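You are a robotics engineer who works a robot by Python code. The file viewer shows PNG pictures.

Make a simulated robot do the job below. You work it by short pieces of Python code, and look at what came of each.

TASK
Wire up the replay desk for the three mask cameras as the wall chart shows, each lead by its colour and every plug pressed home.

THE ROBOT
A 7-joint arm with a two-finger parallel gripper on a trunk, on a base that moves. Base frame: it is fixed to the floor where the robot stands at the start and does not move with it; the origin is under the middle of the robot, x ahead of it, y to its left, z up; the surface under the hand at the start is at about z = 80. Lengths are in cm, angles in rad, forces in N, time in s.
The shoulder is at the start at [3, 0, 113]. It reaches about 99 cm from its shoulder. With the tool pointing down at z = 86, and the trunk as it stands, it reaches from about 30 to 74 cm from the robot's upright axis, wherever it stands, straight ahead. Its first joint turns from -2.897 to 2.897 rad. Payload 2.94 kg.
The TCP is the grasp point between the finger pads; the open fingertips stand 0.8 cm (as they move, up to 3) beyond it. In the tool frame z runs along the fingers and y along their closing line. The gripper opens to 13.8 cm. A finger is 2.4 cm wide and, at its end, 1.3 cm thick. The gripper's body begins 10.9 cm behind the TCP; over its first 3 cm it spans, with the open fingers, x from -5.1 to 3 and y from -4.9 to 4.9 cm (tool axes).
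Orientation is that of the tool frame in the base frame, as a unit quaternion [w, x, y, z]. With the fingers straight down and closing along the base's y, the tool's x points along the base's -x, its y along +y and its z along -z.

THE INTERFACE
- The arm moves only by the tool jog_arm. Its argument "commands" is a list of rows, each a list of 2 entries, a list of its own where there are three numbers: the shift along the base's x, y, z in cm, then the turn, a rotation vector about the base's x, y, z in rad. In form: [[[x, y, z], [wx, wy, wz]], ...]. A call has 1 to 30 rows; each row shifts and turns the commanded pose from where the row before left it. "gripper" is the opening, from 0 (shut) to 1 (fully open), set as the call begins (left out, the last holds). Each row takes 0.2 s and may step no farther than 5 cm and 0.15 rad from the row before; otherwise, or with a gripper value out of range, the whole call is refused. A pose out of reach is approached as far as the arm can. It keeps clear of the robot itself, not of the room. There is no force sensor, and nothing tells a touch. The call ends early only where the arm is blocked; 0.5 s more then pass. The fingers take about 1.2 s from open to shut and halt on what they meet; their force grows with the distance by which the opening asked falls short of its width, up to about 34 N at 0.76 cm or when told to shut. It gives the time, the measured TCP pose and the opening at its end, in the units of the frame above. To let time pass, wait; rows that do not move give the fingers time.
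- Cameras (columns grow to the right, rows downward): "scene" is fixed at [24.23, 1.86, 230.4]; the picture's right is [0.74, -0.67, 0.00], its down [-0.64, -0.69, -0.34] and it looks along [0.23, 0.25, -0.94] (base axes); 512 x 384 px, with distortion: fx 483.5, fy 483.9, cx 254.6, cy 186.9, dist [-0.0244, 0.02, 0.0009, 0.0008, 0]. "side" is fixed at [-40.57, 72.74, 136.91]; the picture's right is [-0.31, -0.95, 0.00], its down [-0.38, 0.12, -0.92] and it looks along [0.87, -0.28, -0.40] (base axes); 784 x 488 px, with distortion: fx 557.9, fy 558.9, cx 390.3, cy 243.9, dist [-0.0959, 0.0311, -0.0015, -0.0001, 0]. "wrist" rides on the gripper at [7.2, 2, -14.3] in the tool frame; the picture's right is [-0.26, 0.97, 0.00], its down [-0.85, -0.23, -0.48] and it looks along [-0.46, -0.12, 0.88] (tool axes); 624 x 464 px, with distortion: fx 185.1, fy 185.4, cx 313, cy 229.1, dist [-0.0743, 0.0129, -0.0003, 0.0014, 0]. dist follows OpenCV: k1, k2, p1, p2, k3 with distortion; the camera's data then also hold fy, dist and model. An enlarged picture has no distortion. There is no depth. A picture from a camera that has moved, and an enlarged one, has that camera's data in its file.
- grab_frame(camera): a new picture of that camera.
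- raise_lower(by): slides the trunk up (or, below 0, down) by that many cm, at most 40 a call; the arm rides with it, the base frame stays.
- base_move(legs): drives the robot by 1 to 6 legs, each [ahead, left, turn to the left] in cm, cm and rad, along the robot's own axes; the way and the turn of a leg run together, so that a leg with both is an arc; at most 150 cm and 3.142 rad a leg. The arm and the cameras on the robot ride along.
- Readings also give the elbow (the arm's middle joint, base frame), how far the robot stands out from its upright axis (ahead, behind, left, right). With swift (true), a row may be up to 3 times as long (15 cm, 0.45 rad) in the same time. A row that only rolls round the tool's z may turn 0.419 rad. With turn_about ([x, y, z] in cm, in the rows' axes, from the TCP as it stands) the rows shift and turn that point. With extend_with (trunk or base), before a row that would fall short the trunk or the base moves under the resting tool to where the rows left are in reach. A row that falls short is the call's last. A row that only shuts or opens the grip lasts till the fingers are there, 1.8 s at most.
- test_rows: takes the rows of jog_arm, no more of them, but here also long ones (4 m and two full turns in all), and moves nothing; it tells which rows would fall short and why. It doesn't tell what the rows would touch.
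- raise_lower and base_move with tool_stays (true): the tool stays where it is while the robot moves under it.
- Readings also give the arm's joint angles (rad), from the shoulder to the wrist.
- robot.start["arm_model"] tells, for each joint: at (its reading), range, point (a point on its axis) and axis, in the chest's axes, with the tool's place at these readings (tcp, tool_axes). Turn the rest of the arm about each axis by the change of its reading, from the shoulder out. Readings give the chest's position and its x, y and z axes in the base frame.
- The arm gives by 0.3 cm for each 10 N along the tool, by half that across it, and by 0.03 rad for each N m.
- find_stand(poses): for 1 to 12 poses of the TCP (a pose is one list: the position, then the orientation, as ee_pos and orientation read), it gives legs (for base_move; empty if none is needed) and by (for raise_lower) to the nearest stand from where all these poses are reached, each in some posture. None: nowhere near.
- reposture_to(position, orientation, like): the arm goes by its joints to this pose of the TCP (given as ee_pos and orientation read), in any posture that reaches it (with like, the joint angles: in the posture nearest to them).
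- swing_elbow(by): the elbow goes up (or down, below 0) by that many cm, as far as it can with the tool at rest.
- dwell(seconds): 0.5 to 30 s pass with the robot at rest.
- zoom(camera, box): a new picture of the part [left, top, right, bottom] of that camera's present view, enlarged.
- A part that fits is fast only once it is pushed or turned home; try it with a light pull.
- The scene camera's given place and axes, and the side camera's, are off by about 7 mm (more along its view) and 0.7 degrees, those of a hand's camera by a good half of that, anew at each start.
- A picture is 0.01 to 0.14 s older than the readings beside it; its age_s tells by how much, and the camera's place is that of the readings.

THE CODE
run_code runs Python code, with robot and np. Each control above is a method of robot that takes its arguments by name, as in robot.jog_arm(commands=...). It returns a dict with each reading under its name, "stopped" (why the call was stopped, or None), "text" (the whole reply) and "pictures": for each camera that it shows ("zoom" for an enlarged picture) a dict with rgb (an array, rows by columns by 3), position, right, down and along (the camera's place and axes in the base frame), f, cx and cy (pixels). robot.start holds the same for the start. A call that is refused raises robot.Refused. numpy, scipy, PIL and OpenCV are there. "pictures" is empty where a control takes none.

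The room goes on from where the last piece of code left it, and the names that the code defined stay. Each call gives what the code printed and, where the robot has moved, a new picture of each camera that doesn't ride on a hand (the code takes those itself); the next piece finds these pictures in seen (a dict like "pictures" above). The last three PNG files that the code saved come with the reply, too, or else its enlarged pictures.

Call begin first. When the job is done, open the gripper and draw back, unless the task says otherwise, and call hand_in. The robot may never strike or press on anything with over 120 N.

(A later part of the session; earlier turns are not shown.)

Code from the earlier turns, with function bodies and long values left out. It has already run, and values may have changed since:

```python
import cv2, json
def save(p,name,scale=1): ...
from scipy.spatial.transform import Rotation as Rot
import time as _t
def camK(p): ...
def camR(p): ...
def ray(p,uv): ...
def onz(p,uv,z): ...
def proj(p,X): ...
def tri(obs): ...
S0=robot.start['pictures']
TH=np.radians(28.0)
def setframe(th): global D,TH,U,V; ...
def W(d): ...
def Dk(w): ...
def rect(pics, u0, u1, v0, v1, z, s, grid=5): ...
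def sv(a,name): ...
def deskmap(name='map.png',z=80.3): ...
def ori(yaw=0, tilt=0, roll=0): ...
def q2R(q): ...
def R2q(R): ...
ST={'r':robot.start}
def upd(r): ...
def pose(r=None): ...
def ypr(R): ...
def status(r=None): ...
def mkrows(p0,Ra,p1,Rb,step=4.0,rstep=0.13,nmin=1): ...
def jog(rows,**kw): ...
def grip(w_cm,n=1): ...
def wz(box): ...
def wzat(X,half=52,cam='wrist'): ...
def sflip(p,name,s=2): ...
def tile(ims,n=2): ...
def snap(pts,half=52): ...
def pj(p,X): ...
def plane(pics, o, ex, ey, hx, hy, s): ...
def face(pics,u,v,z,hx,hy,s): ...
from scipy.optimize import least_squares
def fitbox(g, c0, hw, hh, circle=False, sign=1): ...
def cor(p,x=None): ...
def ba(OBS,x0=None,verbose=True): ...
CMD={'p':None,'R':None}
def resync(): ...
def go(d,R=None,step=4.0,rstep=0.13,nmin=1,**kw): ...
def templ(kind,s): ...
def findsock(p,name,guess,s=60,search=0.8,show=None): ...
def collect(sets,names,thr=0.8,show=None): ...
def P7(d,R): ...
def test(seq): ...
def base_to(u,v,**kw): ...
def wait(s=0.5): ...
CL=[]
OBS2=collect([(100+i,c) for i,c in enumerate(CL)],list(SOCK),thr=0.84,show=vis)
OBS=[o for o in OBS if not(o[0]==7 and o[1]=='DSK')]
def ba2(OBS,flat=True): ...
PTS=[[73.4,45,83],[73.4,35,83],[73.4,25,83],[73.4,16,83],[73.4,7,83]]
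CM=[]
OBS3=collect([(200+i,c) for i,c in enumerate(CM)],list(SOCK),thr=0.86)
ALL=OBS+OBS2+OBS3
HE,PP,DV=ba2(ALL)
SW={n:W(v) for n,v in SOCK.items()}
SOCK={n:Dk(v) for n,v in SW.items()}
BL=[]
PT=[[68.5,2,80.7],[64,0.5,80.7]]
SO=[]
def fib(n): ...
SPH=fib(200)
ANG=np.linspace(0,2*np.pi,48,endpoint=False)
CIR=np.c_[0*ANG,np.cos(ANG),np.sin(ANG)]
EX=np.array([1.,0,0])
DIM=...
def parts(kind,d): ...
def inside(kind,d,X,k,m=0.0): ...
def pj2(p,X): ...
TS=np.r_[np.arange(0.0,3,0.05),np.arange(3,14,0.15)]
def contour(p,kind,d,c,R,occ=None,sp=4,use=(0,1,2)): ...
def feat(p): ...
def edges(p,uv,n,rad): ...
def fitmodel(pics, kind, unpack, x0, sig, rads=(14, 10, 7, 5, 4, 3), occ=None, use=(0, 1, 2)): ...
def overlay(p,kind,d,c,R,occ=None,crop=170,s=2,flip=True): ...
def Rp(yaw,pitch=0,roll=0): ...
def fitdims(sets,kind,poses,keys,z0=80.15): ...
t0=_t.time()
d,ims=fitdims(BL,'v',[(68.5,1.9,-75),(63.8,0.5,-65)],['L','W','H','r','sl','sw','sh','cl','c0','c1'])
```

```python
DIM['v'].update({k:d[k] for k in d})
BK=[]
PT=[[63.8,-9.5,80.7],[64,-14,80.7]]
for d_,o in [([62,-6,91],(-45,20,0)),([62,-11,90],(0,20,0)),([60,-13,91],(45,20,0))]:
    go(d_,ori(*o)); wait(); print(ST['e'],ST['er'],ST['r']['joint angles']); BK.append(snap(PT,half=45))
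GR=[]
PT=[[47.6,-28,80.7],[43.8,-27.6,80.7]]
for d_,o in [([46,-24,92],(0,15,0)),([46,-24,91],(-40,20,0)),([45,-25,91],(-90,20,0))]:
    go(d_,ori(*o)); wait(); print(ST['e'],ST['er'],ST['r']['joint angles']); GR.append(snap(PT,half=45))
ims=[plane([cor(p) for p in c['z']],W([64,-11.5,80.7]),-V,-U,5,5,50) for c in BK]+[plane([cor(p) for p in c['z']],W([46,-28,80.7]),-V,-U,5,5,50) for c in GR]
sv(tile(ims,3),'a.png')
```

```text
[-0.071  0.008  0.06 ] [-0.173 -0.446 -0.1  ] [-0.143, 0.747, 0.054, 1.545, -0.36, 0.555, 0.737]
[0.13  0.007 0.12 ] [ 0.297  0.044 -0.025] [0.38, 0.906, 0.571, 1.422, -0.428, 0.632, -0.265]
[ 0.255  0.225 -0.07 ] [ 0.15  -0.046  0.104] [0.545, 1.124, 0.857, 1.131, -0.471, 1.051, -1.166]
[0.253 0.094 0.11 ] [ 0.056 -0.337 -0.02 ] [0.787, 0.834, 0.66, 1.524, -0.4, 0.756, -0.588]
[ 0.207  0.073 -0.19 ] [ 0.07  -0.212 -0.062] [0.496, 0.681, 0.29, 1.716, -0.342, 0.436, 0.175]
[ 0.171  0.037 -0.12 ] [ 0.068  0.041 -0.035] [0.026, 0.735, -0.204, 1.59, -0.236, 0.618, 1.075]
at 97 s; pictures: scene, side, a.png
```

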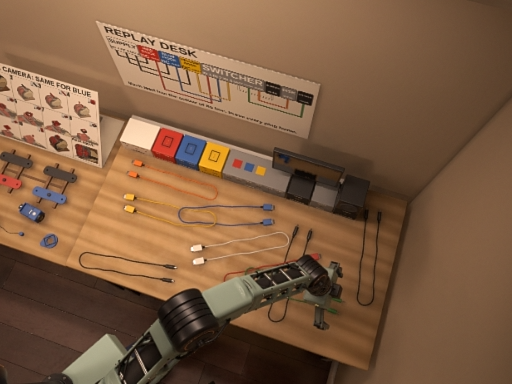

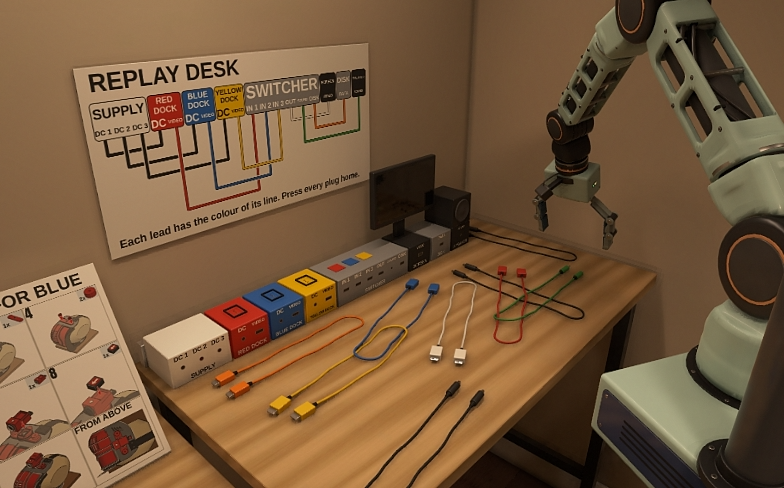

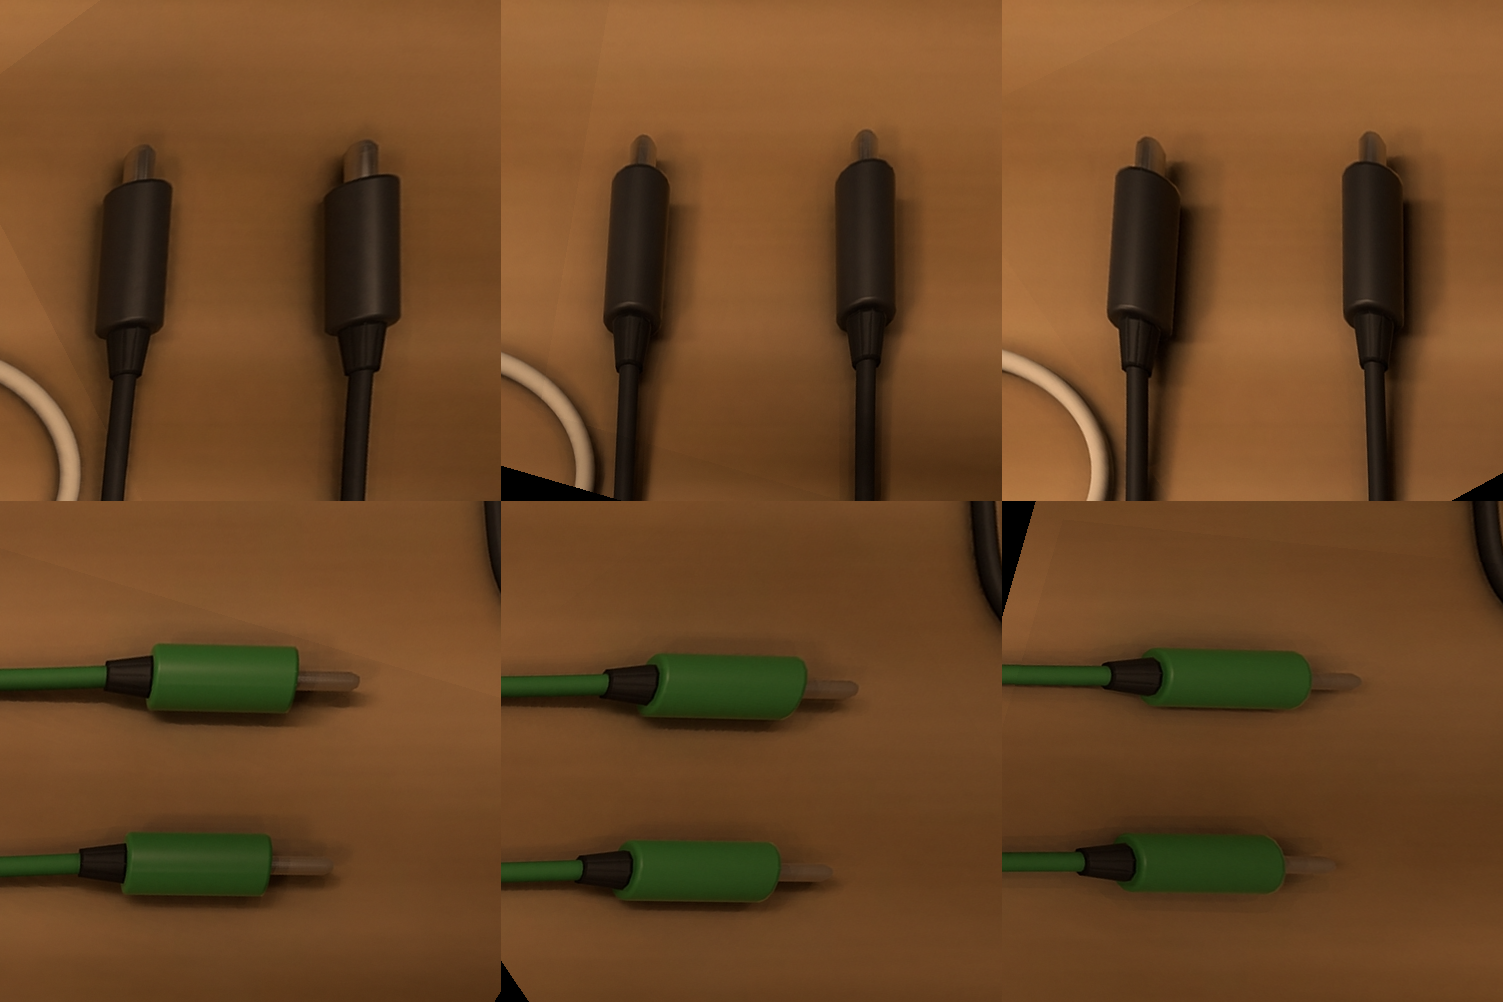

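```python
DIM['c'].update(W=1.2,H=1.2,r=0.15,ch=0.15);DIM['s'].update(W=1.2,H=1.2,r=0.15,sl=1.25)
dc,ims=fitdims(BK,'c',[(64.05,-9.25,-3),(64.15,-13.8,0)],['L','W','sl','sw','cl'])
ds,ims2=fitdims(GR,'s',[(47.4,-27.55,-91),(43.75,-27.0,-91)],['L','W','sl','sw','cl'])
sv(tile(ims+ims2,4),'a.png')
# side camera
O=[]
for n in SOCK:
    X=W(SOCK[n]);p=min(SO,key=lambda p:np.linalg.norm(proj(p,X)-np.array(p['rgb'].shape[1::-1])/2))
    Y,s_=findsock(p,n,SOCK[n],search=0.7,s=40);print(n,Y-SOCK[n],round(s_,2))
    if s_>0.7:O.append((p,X,proj(p,W(Y))))
```

```text
{'L': np.float64(2.897), 'W': np.float64(1.164), 'sl': np.float64(0.825), 'sw': np.float64(0.524), 'cl': np.float64(0.94)} desk z 80.011 +- 0.060 (np.float64(0.23781798919688343), 682)
[[ 63.919  -9.241  -3.757]
 [ 64.018 -13.843   0.43 ]]
{'L': np.float64(2.875), 'W': np.float64(1.174), 'sl': np.float64(1.286), 'sw': np.float64(0.342), 'cl': np.float64(0.895)} desk z 80.018 +- 0.085 (np.float64(0.2352293299914445), 753)
[[ 47.433 -27.431 -91.418]
 [ 43.714 -26.914 -90.825]]
IN1 [0.    0.433 0.264] 0.93
IN2 [0.    0.477 0.275] 0.95
IN3 [0.    0.515 0.281] 0.94
OUT [0.    0.565 0.284] 0.93
SND [0.    0.614 0.292] 0.91
DSK [0.    0.659 0.295] 0.94
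SCR [0.    0.7   0.325] 0.7
DAT [0.    0.7   0.325] 0.71
SPK [ 0.    -0.072 -0.211] 0.23
DC1 [0.    0.038 0.219] 0.96
DC2 [0.    0.065 0.222] 0.97
DC3 [0.    0.094 0.223] 0.96
RDC [0.    0.142 0.228] 0.91
RV [0.    0.185 0.242] 0.88
BDC [0.    0.238 0.247] 0.89
BV [0.    0.277 0.249] 0.88
YDC [0.    0.329 0.255] 0.98
YV [0.    0.37  0.258] 0.96
at 97 s; pictures: a.png
```

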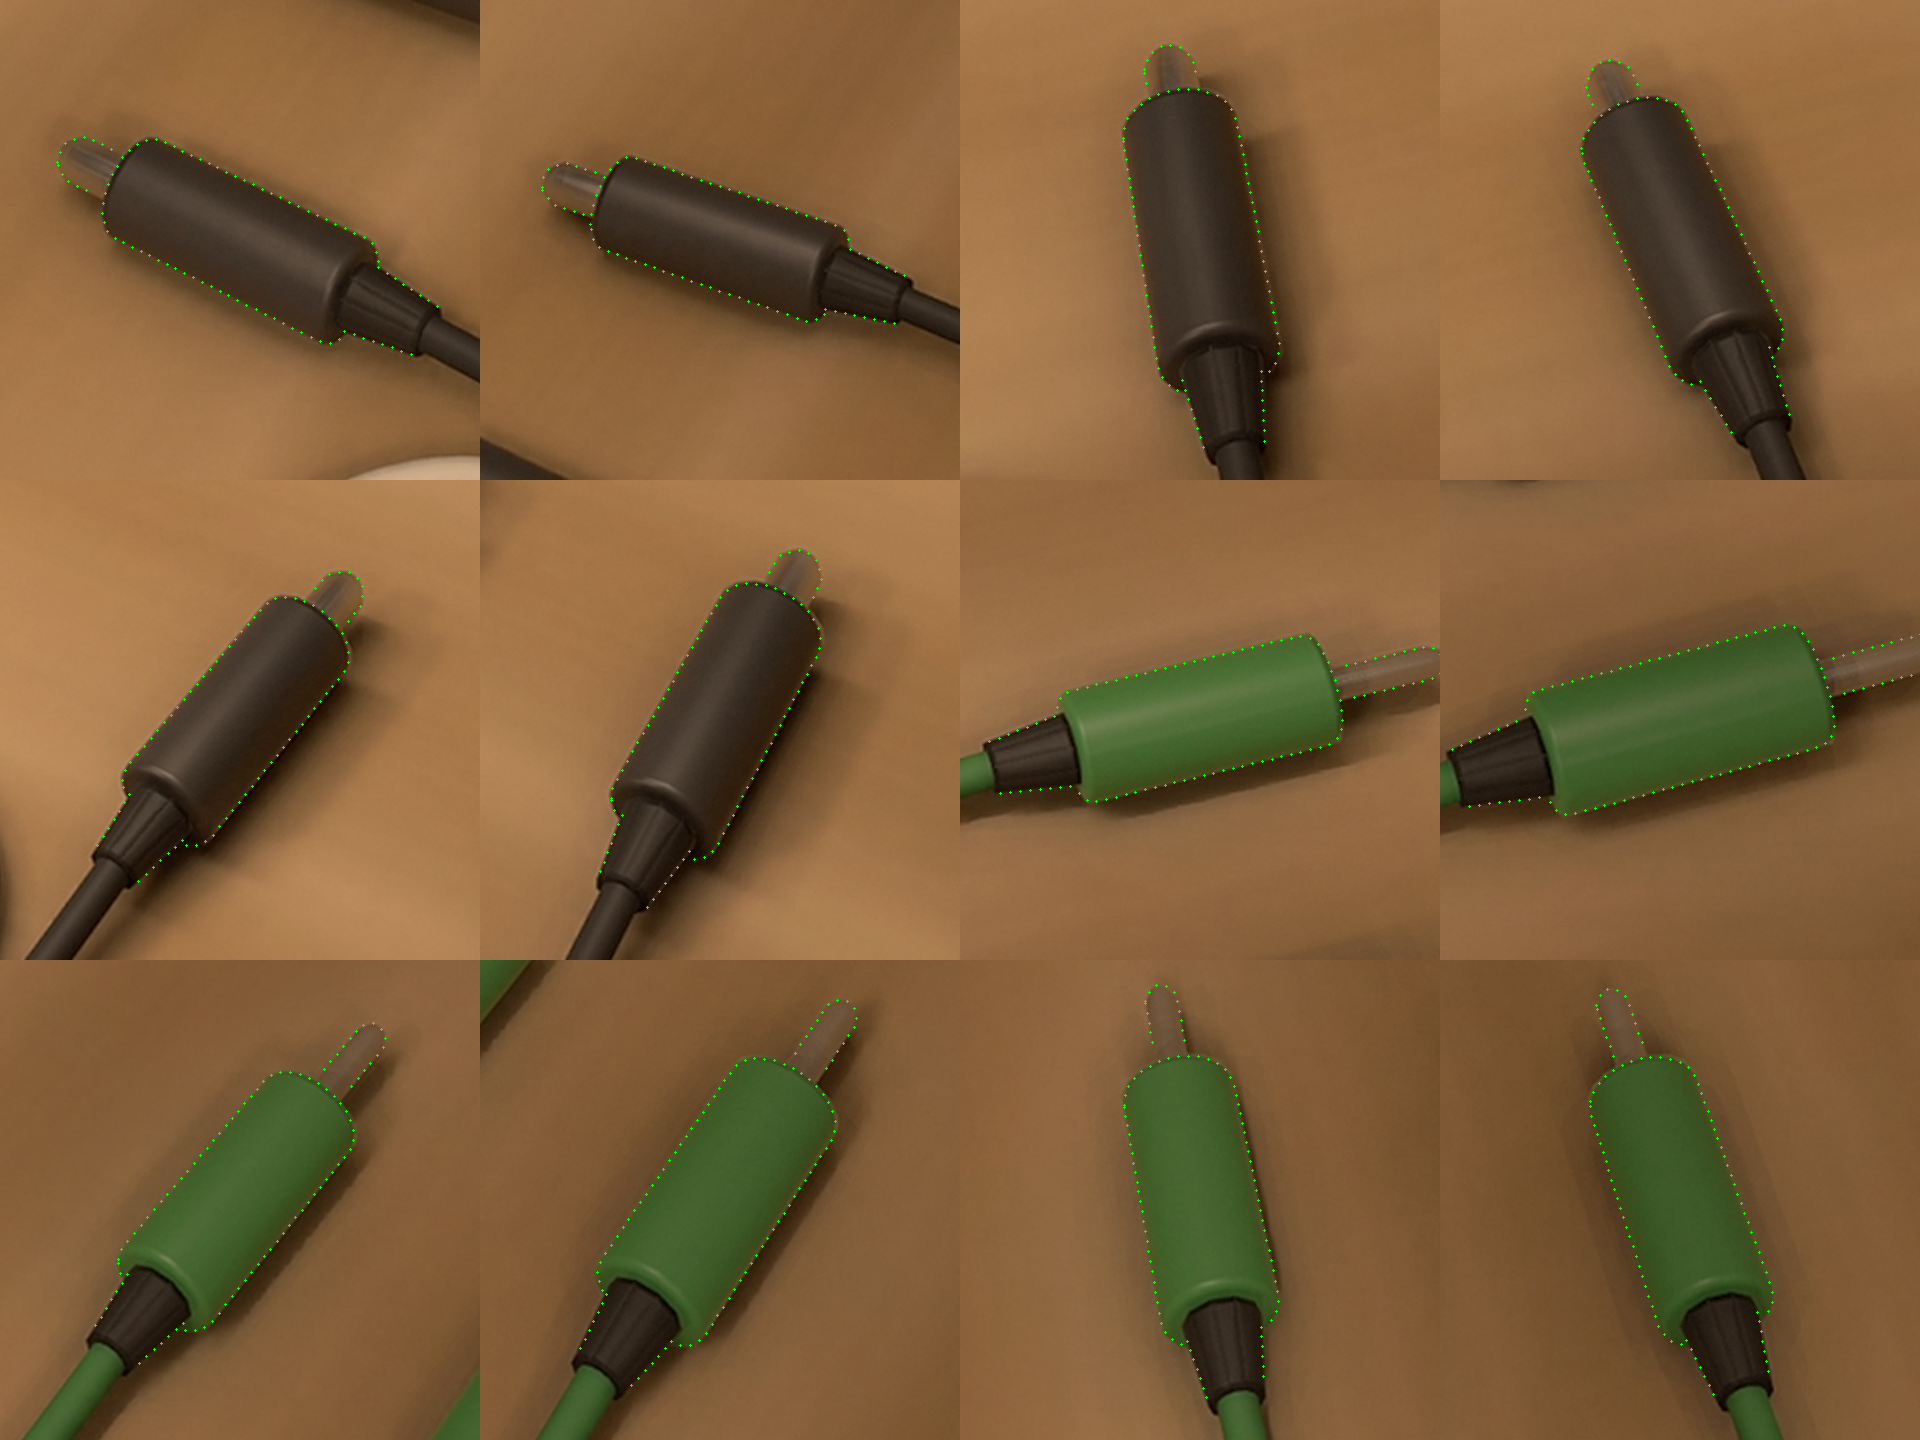

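```python
DIM['c'].update(dc);DIM['s'].update(ds);ZD=80.02
go([48,-10,104],ori(0,15))
def fitcam(O,x0=np.zeros(6)):
    def res(x): return np.r_[np.ravel([(proj(cor(p,x),X)-uv)/p['f']/0.00015 for p,X,uv in O]),x[:3]/0.7,x[3:]/0.012]
    r=least_squares(res,x0,loss='soft_l1',f_scale=2);print('cam',r.x[:3],np.degrees(r.x[3:]),'rms',r.fun[:-6].std()*0.15,'mrad');return r.x
O=[o for o in O if Dk(o[1])[1]>-1]
SE=fitcam(O)
KP=[('v',68.658,1.807,-75.0),('v',63.864,0.312,-64.72),('c',63.919,-9.241,-3.76),('c',64.018,-13.843,0.43),('s',47.433,-27.431,-91.4),('s',43.714,-26.914,-90.8)]
def zat(X,cam,half,E):
    p=cor(S0[cam],E);c=proj(p,X);h,w=p['rgb'].shape[:2];hh=half*h/w
    c=np.clip(c,[half,hh],[w-half,h-hh])
    return robot.zoom(camera=cam,box=[int(round(b)) for b in (c[0]-half,c[1]-hh,c[0]+half,c[1]+hh)])['pictures']['zoom']
ims=[]
for k,u,v,y in KP:
    X=W([u,v,ZD+0.6]);p=zat(X,'side',65,SE);q=cor(p,SE);Rc=camR(q)
    un=lambda x,i:(DIM[k],X+Rc[:,0]*x[0]+Rc[:,1]*x[1],Rp(np.radians(y)))
    x,sd,qq=fitmodel([q],k,un,[0,0],[1,1]);print(x,qq);ims.append(overlay(q,k,*un(x,0),crop=100,flip=False))
    O.append((p,X,proj(q,un(x,0)[1])))
SE=fitcam(O,SE)
O=O[-6:]
for n in SOCK:
    X=W(SOCK[n]);p=zat(X,'side',65,SE)
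    Y,s_=findsock(cor(p,SE),n,SOCK[n],search=0.4,s=40);print(n,Y-SOCK[n],round(s_,2))
    if s_>0.7:O.append((p,X,proj(cor(p,SE),W(Y))))
SE=fitcam(O,SE)
sv(tile(ims,3),'a.png')
```

```text
cam [-0.055  0.041 -0.708] [0.005 0.22  0.002] rms 0.024312672693658055 mrad
[ 0.096 -0.025] (np.float64(0.21651397651491083), 60)
[ 0.095 -0.024] (np.float64(0.19638951703706695), 57)
[-0.029  0.015] (np.float64(0.225328687986018), 60)
[-0.043  0.005] (np.float64(0.21103523655183115), 61)
[0.045 0.047] (np.float64(0.15692441299344828), 48)
[0.061 0.032] (np.float64(0.18254611116844455), 49)
cam [-0.171  0.013 -0.625] [-0.011  0.267 -0.039] rms 0.19730924452368362 mrad
IN1 [0.    0.018 0.011] 0.93
IN2 [0.    0.01  0.002] 0.94
IN3 [0.    0.016 0.02 ] 0.93
OUT [0.    0.015 0.002] 0.93
SND [0.    0.015 0.001] 0.92
DSK [0.    0.038 0.017] 0.94
SCR [0.    0.023 0.005] 0.86
DAT [0.    0.019 0.009] 0.94
SPK [0.    0.022 0.013] 0.9
DC1 [ 0.    -0.002  0.017] 0.96
DC2 [ 0.    -0.005  0.009] 0.96
DC3 [ 0.    -0.007  0.001] 0.96
RDC [ 0.    -0.006 -0.001] 0.91
RV [ 0.    -0.001  0.   ] 0.87
BDC [0.    0.006 0.01 ] 0.88
BV [ 0.     0.005 -0.002] 0.86
YDC [ 0.     0.002 -0.003] 0.98
YV [ 0.     0.008 -0.003] 0.95
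cam [-0.263  0.069 -0.584] [ 0.013  0.312 -0.042] rms 0.18429963722551132 mrad
at 100 s; pictures: scene, side, a.png
```

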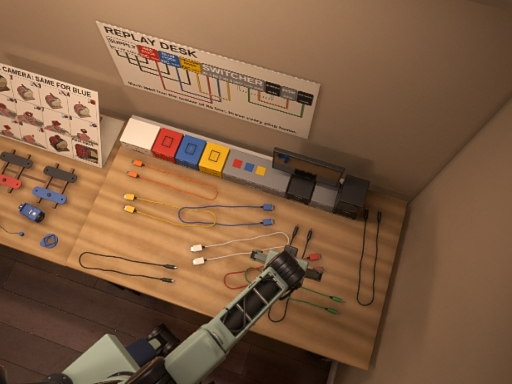

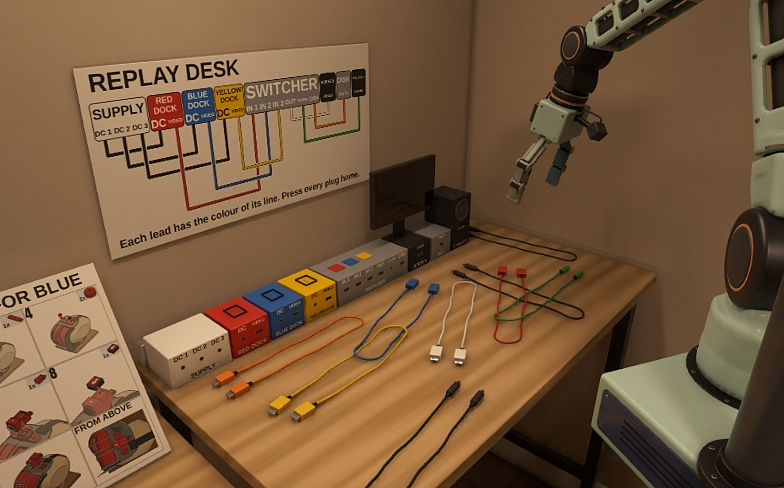

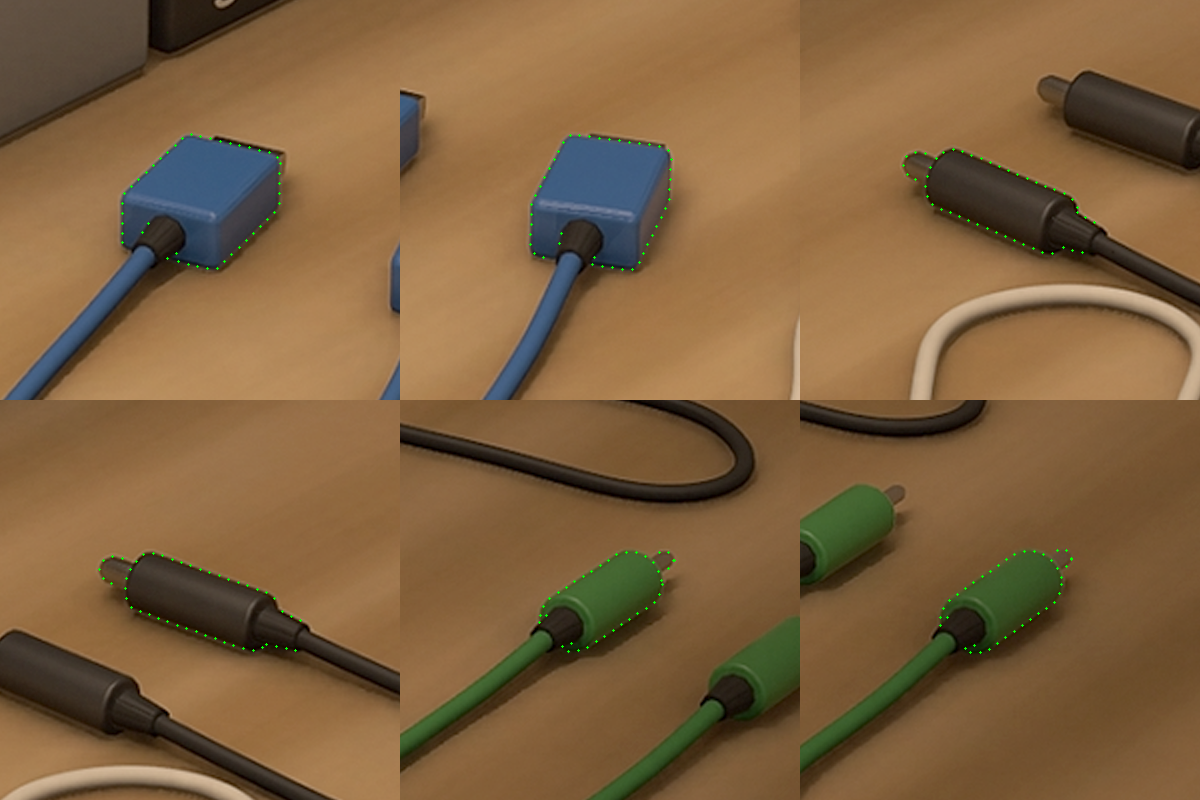

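```python
def sz(X,half=65): return cor(zat(X,'side',half,SE),SE)
def gridim(im,s,lab=True):
    im=(255*(im/255.)**0.7).astype(np.uint8);o=im.copy();h,w=im.shape[:2];cy,cx=h//2,w//2
    for k in np.arange(-10,10.1,0.5):
        col=(0,255,0) if k==0 else (255,255,255) if k%1==0 else (150,150,255)
        cv2.line(o,(int(cx+k*s),0),(int(cx+k*s),h),col,1);cv2.line(o,(0,int(cy+k*s)),(w,int(cy+k*s)),col,1)
    return cv2.addWeighted(im,0.7,o,0.3,0)
grip(2.0)
go([52,30,96],ori(-46,-25));wait();status()
p,R=pose();a=sz(p+R[:,2]*1.5)
i1=gridim(plane(a,p+R[:,2]*1.0+R[:,0]*1.2,-R[:,1],R[:,2],3.5,3.5,100),100)
go([52,30,96],ori(-46,0));go([52,30,96],ori(44,0,-25));wait();status()
p,R=pose();a=sz(p+R[:,2]*1.5)
i2=gridim(plane(a,p+R[:,2]*1.0+R[:,1]*1.5,R[:,0],R[:,2],3.5,3.5,100),100)
sv(tile([i1,i2],2),'a.png')
```

```text
t=104.4 desk [51.928 30.06  95.61 ] yaw/tilt/roll [-46.1  -24.98   0.01] w 2.02 q [-0.265, 0.777, 0.461, 1.454, 0.035, 1.23, 0.93] elbow [ 30.  13. 137.]
t=109.2 desk [52.126 29.984 95.9  ] yaw/tilt/roll [ 43.95   0.4  -24.88] w 2.02 q [-0.571, 0.508, 0.468, 1.92, -0.909, 0.841, 0.351] elbow [ 23.  21. 143.]
at 109 s; pictures: scene, side, a.png
```

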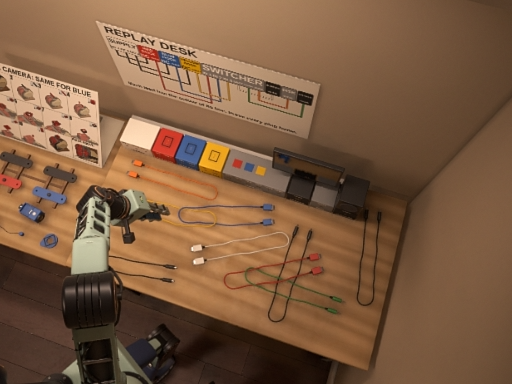

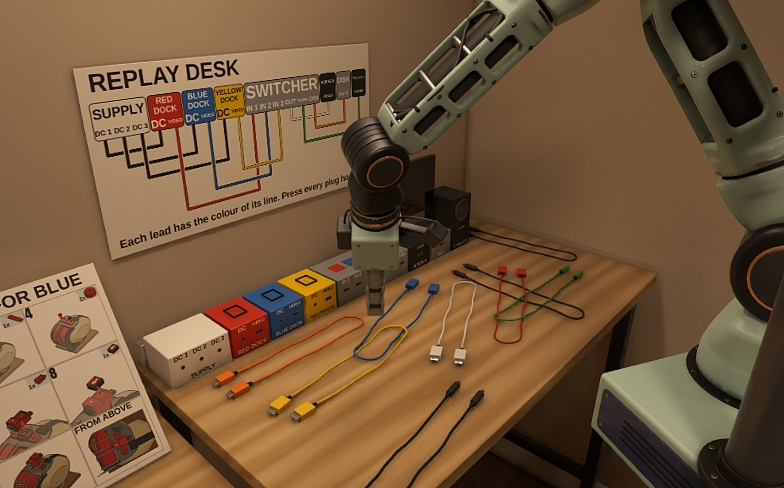

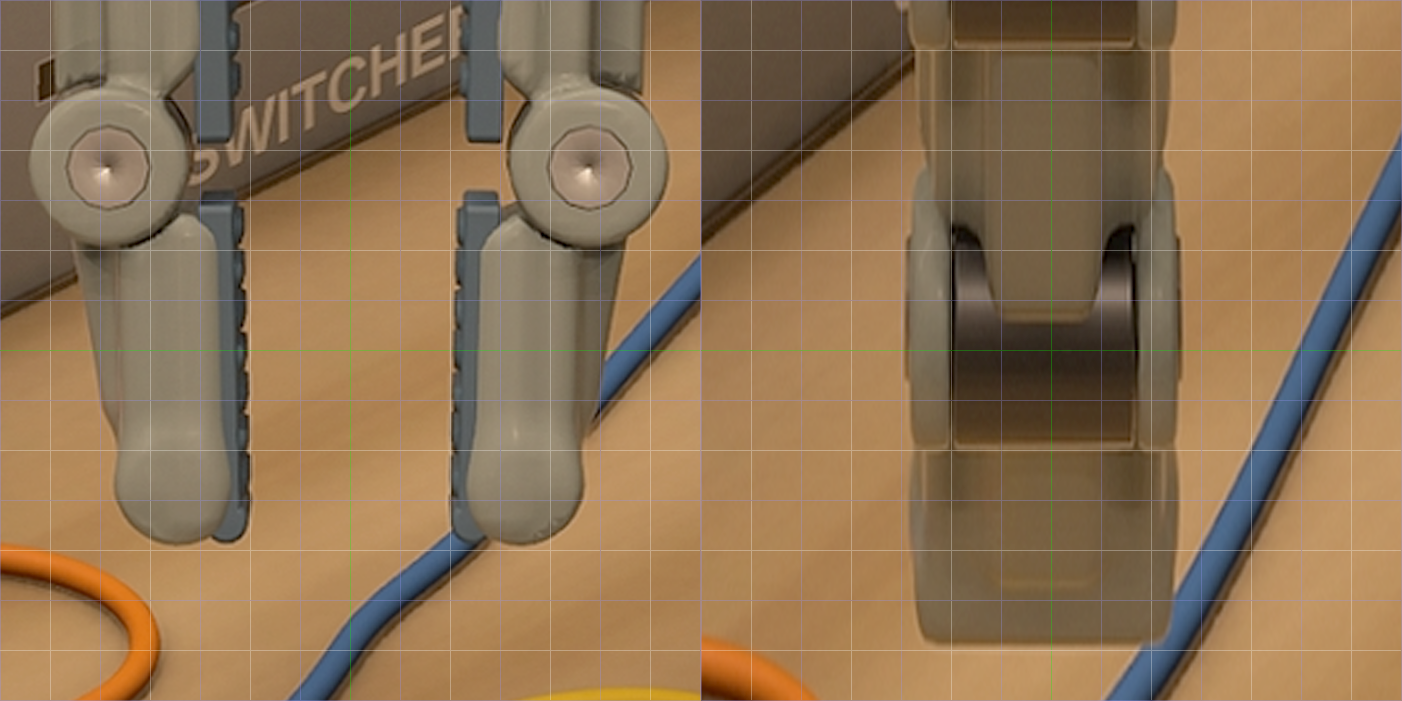

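```python
TILT=12.0;TIPZ=2.93
def occf(extra=0.0):
    p,R=pose();w=ST['r']['width']
    def f(Y):
        q=(Y-p)@R;ay=abs(q[...,1]);z=q[...,2]
        inner=w/2-0.02-extra+np.clip((2.5-z)*0.02,0,0.12)+np.clip((-4-z)*0.1,0,1)
        outer=w/2+np.where(z>1.5,1.45,2.4)
        return (abs(q[...,0])<1.42)&(ay>inner)&(ay<outer)&(z<3.0)&(z>-11)
    return f
def wzc(X,half=52):
    p,R=pose()
    # wrist camera from the readings, to aim the enlargement
    pc=dict(S0['wrist']);p0,Rz=pose(robot.start);M=R@Rz.T
    pc['position']=p+M@(S0['wrist']['position']-p0)
    for k in('right','down','along'): pc[k]=M@S0['wrist'][k]
    c=proj(cor(pc),X);hh=half*464/624;c=np.clip(c,[half,hh],[624-half,464-hh])
    return cor(wz([c[0]-half,c[1]-hh,c[0]+half,c[1]+hh]))
def angs(R):
    a=Rot.from_matrix(D.T@R).as_euler('ZYX',degrees=True);return np.array([a[0],-a[1],a[2]])
def locate(kind,g,wide=True,free=False,side=False):
    # g=(u,v,yaw deg): plug lying on the desk
    d=DIM[kind];zc=ZD+d['H']/2;X=W([g[0],g[1],zc]);p=wzc(X);occ=occf();pics=[p]
    if side: pics.append(sz(X))
    un=lambda x,i:(d,W([x[0],x[1],zc+x[3]]),Rp(x[2],x[4],x[5]))
    sig=[1,1,0.3,0.1 if free else 0.02,0.1 if free else 0.01,(0.1 if free else 0.01) if kind in 'vd' else 1e-4]
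    starts=[(0,0)]+([(a,b) for a in(-.45,0,.45) for b in(-.45,0,.45) if a or b] if wide else [])
    best=None
    for a,b in starts:
        x0=[g[0]+a,g[1]+b,np.radians(g[2]),0,0,0]
        x,sd,q=fitmodel(pics,kind,un,x0,sig,occ=occ,rads=(20,14,10,7,4,3) if wide else (10,7,4,3))
        sc_=np.mean(np.concatenate([(lambda ew:ew[1]*(abs(ew[0])<1.2))(edges(p,uv,n,3)) for k,_,_,_,uv,n in contour(p,kind,*un(x,0),occ) if len(uv)]))
        if best is None or sc_>best[0]: best=(sc_,x,q)
        if sc_>0.8: break
    sc_,x,q=best
    print('plug u %.2f v %.2f yaw %.1f dz %.2f pitch %.1f roll %.1f score %.2f'%(x[0],x[1],np.degrees(x[2]),x[3],np.degrees(x[4]),np.degrees(x[5]),sc_))
    return dict(kind=kind,c=un(x,0)[1],R=un(x,0)[2],g=(x[0],x[1],np.degrees(x[2])),score=sc_,im=overlay(p,kind,*un(x,0),occ,crop=200))
GX=-0.4
def grasp_pose(g,clear=0.15,gx=None,tilt=None):
    t=TILT if tilt is None else tilt;gx=GX if gx is None else gx
    R=ori(g[2],t);f=np.array([np.cos(np.radians(g[2])),np.sin(np.radians(g[2])),0])
    tip=np.array([g[0],g[1],ZD+clear+1.25*np.sin(np.radians(t))])+f*gx
    return tip-Dk(R[:,2])*TIPZ,R
def fix(d,R,tol=0.05,rtol=0.25,n=2):
    # close the loop on the readings
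    for i in range(n):
        p,Rm=pose();e=W(d)-p;dR=R@Rm.T
        if np.linalg.norm(e)<tol and np.degrees(Rot.from_matrix(dR).magnitude())<rtol: break
        go(Dk(CMD['p']+e),dR@CMD['R'])
    p,Rm=pose();return Dk(p)-d,np.degrees(Dk(Rot.from_matrix(Rm@R.T).as_rotvec()))
def hover(kind,g,h=2.5,tilt=None,w=None):
    d,R=grasp_pose(g,tilt=tilt);w=w or DIM[kind]['W']+1.4
    cur=Dk(CMD['p'])
    if cur[2]<90: go([cur[0],cur[1],91])
    go(np.r_[d[:2],max(91,d[2]+h)],R,gripper=w/13.8);go(d+[0,0,h],R,step=3);wait()
    return locate(kind,g)
go([55,0,98],ori(-30,12))
L=hover('v',(68.66,1.81,-75.0));status();print(ST['e'],ST['er'])
sv(L['im'],'a.png')
```

```text
plug u 68.66 v 1.57 yaw -74.9 dz -0.00 pitch -0.1 roll 0.0 score 0.88
t=114.9 desk [68.418  2.732 85.77 ] yaw/tilt/roll [-75.06  12.47   0.3 ] w 3.32 q [-0.344, 1.065, 0.016, 1.049, -0.26, 0.951, 1.295] elbow [ 35.  13. 127.]
[ 0.01  -0.07  -0.066] [-0.45  -0.319 -0.075]
at 115 s; pictures: scene, side, a.png
```

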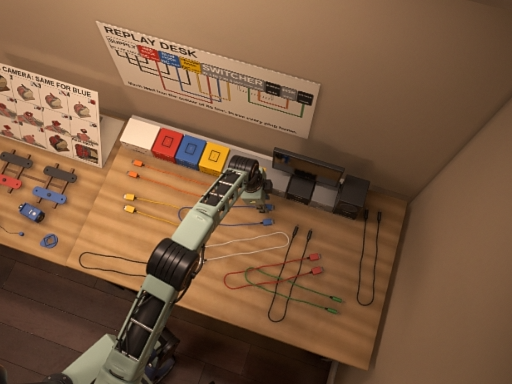

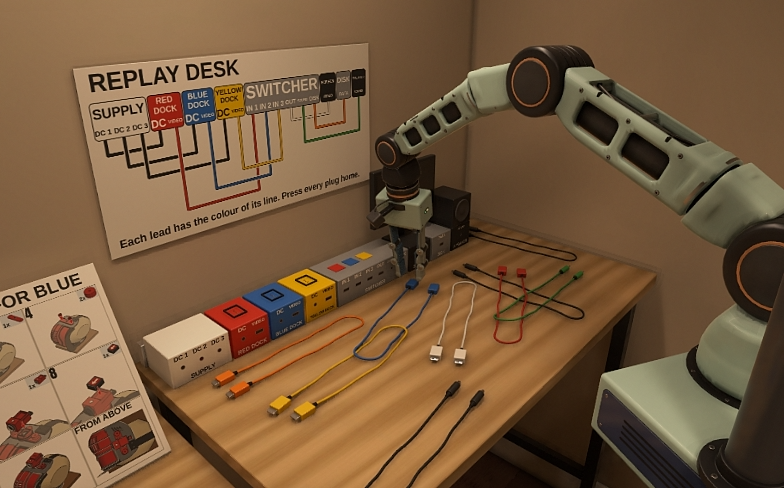

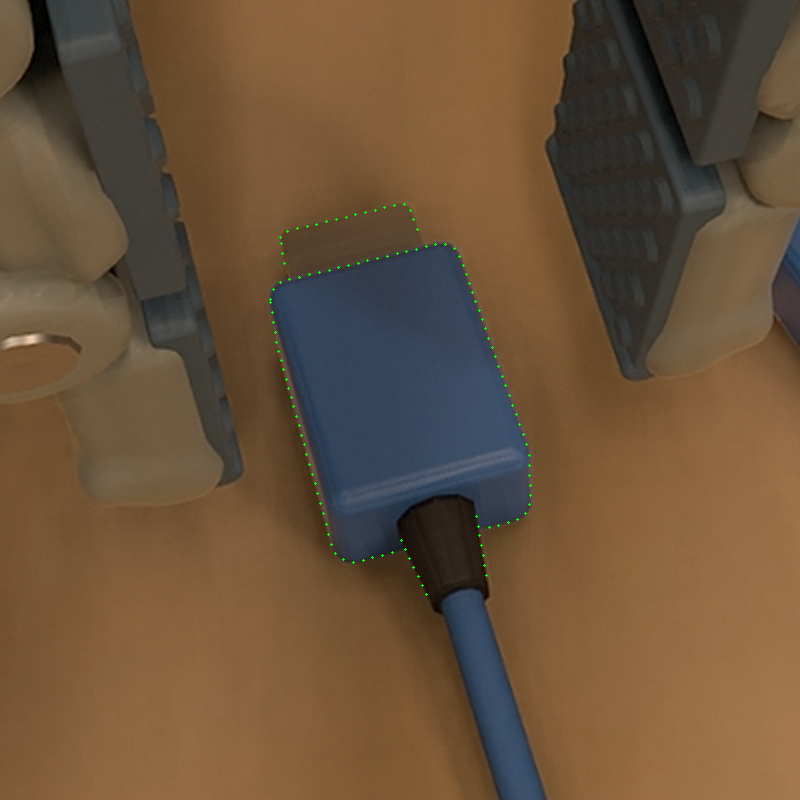

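```python
def descend(L,tilt=None,gx=None,clear=0.15):
    d,R=grasp_pose(L['g'],clear=clear,tilt=tilt,gx=gx)
    e=Dk(pose()[0]-CMD['p'])
    go(d+[0,0,0.45]-e*0.5,R,step=1.5);print('above',*fix(d+[0,0,0.45],R,n=1))
    L=locate(L['kind'],L['g'],wide=False)
    d,R=grasp_pose(L['g'],clear=clear,tilt=tilt,gx=gx)
    print('down',*fix(d,R,n=1))
    return L
HELD={}
def inhand(L,side=False,ref=None):
    kind=L['kind'];d=DIM[kind];p,R=pose()
    c0,R0_=(L['c'],L['R']) if ref is None else ref
    # the jaws centre the plug
    q=(c0-p)@R;c0=c0-R[:,1]*q[1]
    pw=wzc(c0);occ=occf();pics=[pw]+([sz(c0)] if side else [])
    un=lambda x,i:(d,c0+R0_@x[:3],R0_@Rot.from_rotvec(x[3:6]).as_matrix())
    x,sd,qq=fitmodel(pics,kind,un,np.zeros(6),[0.2,0.2,0.04,0.02 if kind in 'vd' else 1e-4,0.03,0.05],occ=occ,rads=(12,8,5,3,3))
    _,c,Rr=un(x,0)
    HELD.update(kind=kind,c=(c-p)@R,R=R.T@Rr,pic=pw)
    print('in hand',HELD['c'],'world',Dk(c),'ypr',angs(Rr),'tool',ypr(R),'sd',sd[:3],np.degrees(sd[3:]),qq,'w',ST['r']['width'])
    return tile([overlay(q,kind,d,c,Rr,occ,crop=200,flip=(i==0)) for i,q in enumerate(pics)],len(pics))
L=descend(L);i0=L['im']
a=sz(L['c']);sv(np.array(a['rgb']),'b.png')
sv(i0,'a.png');status()
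```

```text
above [0.106 0.127 0.094] [0.133 0.455 0.065]
plug u 68.68 v 1.66 yaw -74.8 dz -0.00 pitch -0.3 roll 0.1 score 0.89
down [-0.217 -0.075 -0.076] [-0.01  -0.121 -0.193]
t=117.0 desk [68.196  2.559 83.22 ] yaw/tilt/roll [-75.04  12.04   0.11] w 3.32 q [-0.323, 1.103, 0.047, 1.047, -0.295, 0.92, 1.314] elbow [ 36.  13. 126.]
at 117 s; pictures: scene, side, b.png, a.png
```

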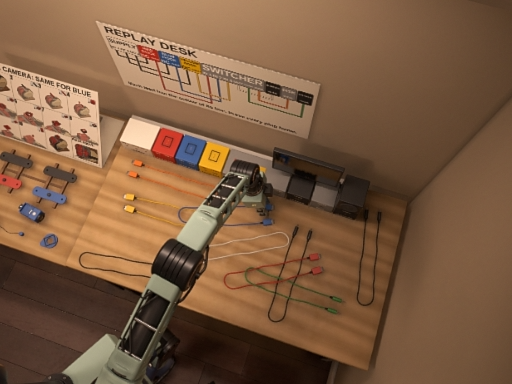

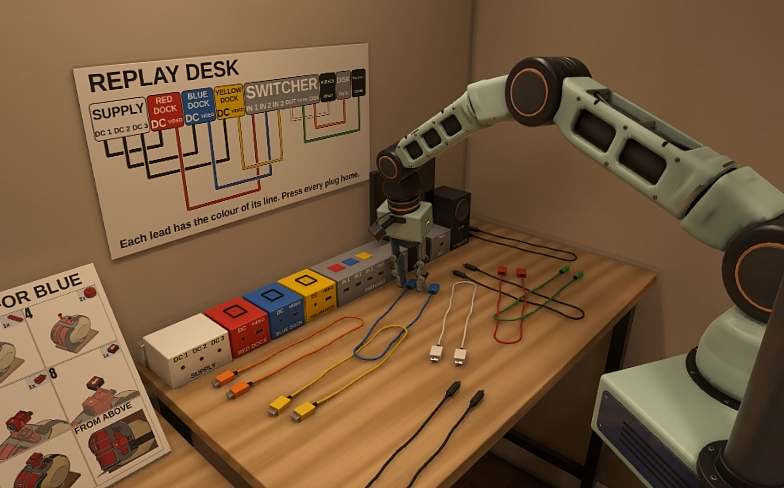

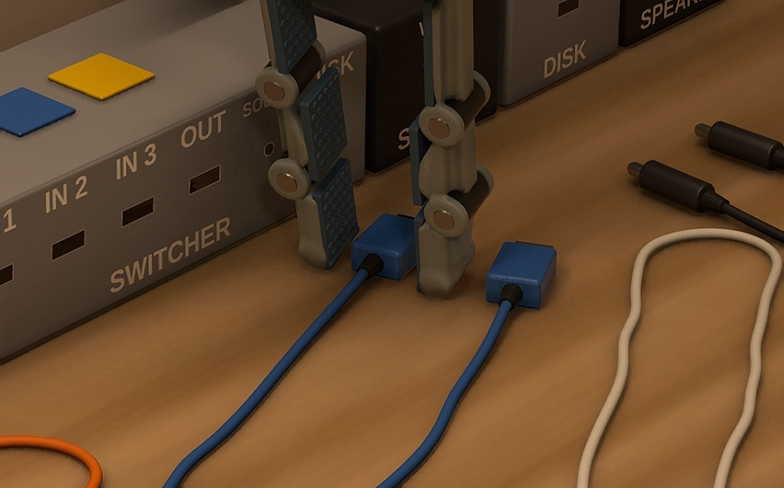

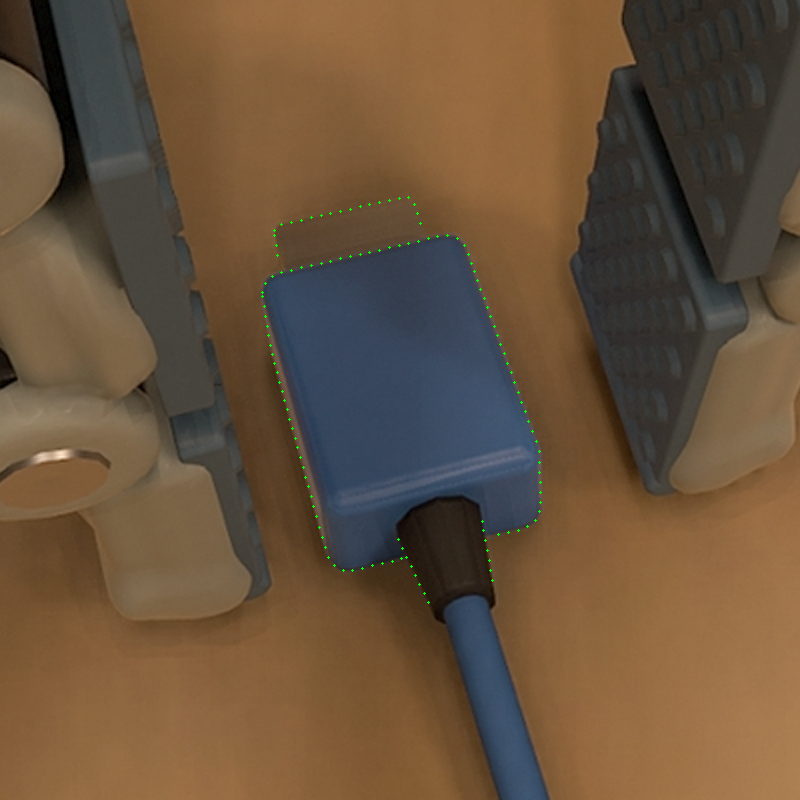

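```python
grip(0);wait()
i1=inhand(L,side=True)
def heldpose():
    p,R=pose();return p+R@HELD['c'],R@HELD['R']
go(Dk(CMD['p'])+[0,0,3],step=1.5);wait()
i2=inhand(L,side=True,ref=heldpose())
sv(tile([i1,i2],1),'a.png')
```

```text
in hand [-0.412  0.121  2.775] world [68.561  1.625 80.593] ypr [-74.944  -0.888   0.08 ] tool [-75.039  12.041   0.114] sd [0.023 0.009 0.028] [0.838 0.615 0.3  ] (np.float64(0.29517596851368577), 121) w 1.99
in hand [-0.403 -0.081  2.792] world [68.527  1.706 83.623] ypr [-75.048  -0.054   0.073] tool [-75.039  12.041   0.114] sd [0.017 0.01  0.02 ] [0.804 0.415 0.347] (np.float64(0.17901179796899744), 110) w 1.99
at 120 s; pictures: scene, side, a.png
```

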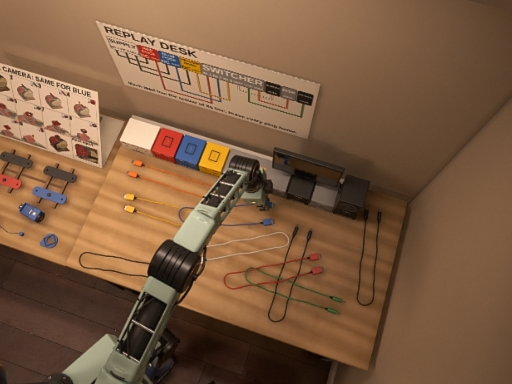

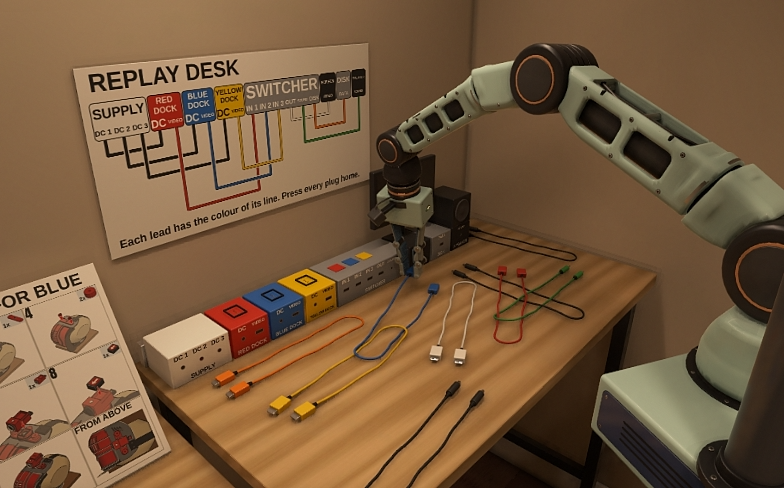

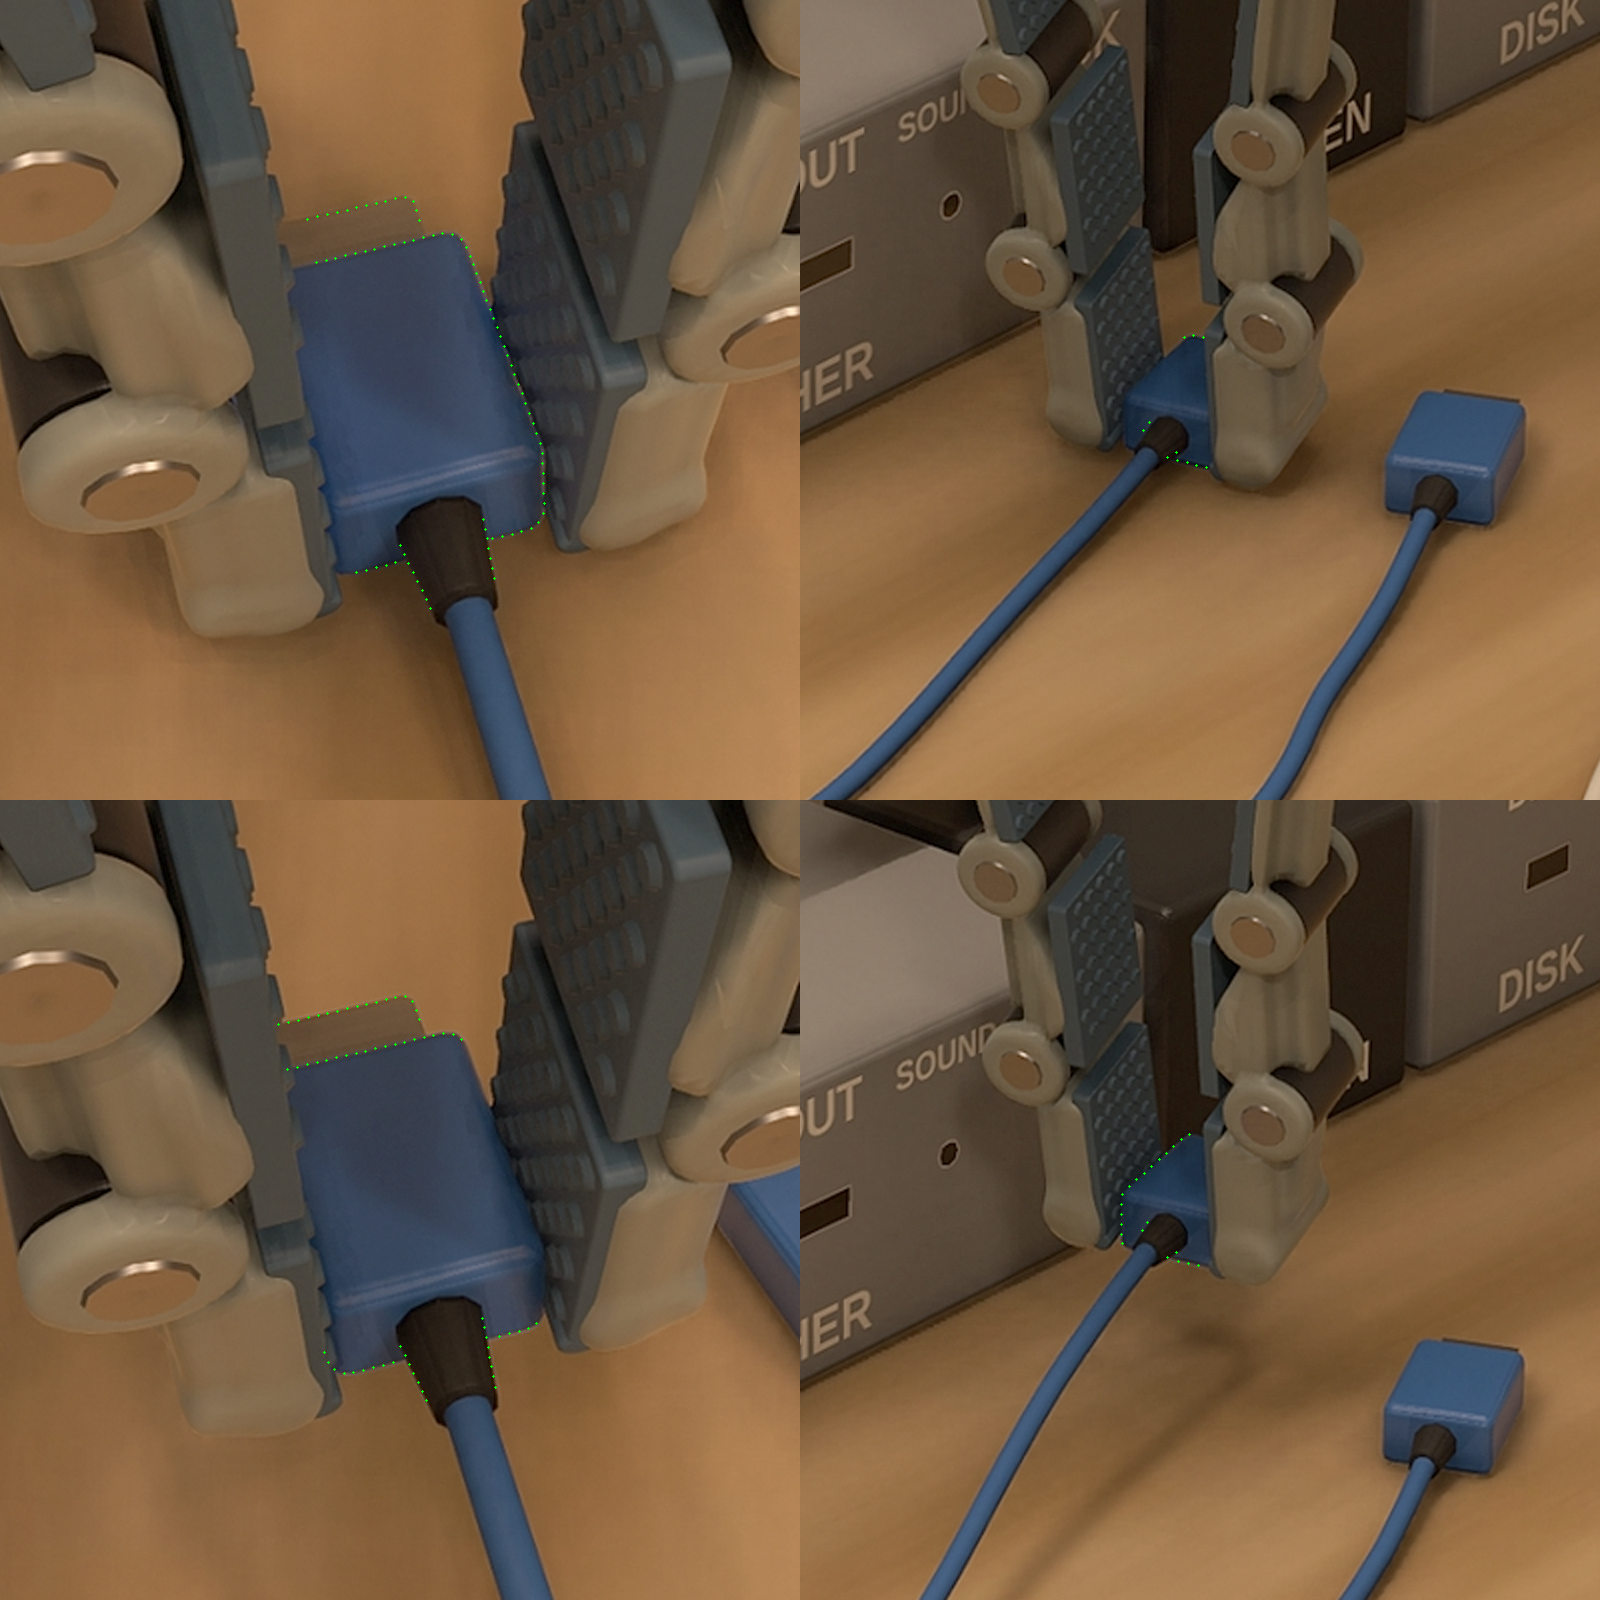

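```python
rel=[];relR=[]
for c in CL+CM+BL+BK+GR:
    p,R=pose(c['r']);rel.append((c['full']['position']-p)@R);relR.append(R.T@camR(c['full']))
rel=np.array(rel);print(rel.mean(0),rel.std(0));Rm=Rot.from_matrix(np.array(relR)).mean()
print(np.degrees((Rm.inv()*Rot.from_matrix(np.array(relR))).as_rotvec()).std(0))
print(rel[:10])
for i in range(3):
    f=robot.grab_frame(camera='wrist');print(f.get('ee_pos'),f['pictures']['wrist']['position'],f['pictures']['wrist']['along'])
    r=wait();print(r['ee_pos'],r['orientation'],r['joint angles'])
```

```text
[  7.363   2.133 -14.366] [0.098 0.107 0.071]
[0.074 0.065 0.082]
[[  7.486   2.234 -14.267]
 [  7.327   2.132 -14.401]
 [  7.502   2.178 -14.309]
 [  7.396   2.126 -14.385]
 [  7.26    2.071 -14.436]
 [  7.456   2.044 -14.301]
 [  7.198   2.217 -14.378]
 [  7.446   2.205 -14.27 ]
 [  7.451   2.269 -14.273]
 [  7.401   2.187 -14.446]]
None [52.55 44.3  98.74] [ 0.354 -0.539 -0.764]
[58.4, 35.61, 86.26] [0.097, 0.388, 0.916, -0.04] [-0.323, 1.052, 0.051, 1.054, -0.288, 0.962, 1.302]
None [52.55 44.3  98.73] [ 0.354 -0.539 -0.764]
[58.4, 35.61, 86.26] [0.097, 0.388, 0.916, -0.04] [-0.323, 1.052, 0.051, 1.054, -0.288, 0.962, 1.302]
None [52.55 44.3  98.73] [ 0.354 -0.539 -0.764]
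[58.4, 35.61, 86.26] [0.097, 0.388, 0.916, -0.04] [-0.323, 1.052, 0.051, 1.054, -0.288, 0.962, 1.302]
at 121 s; pictures: scene, side
```

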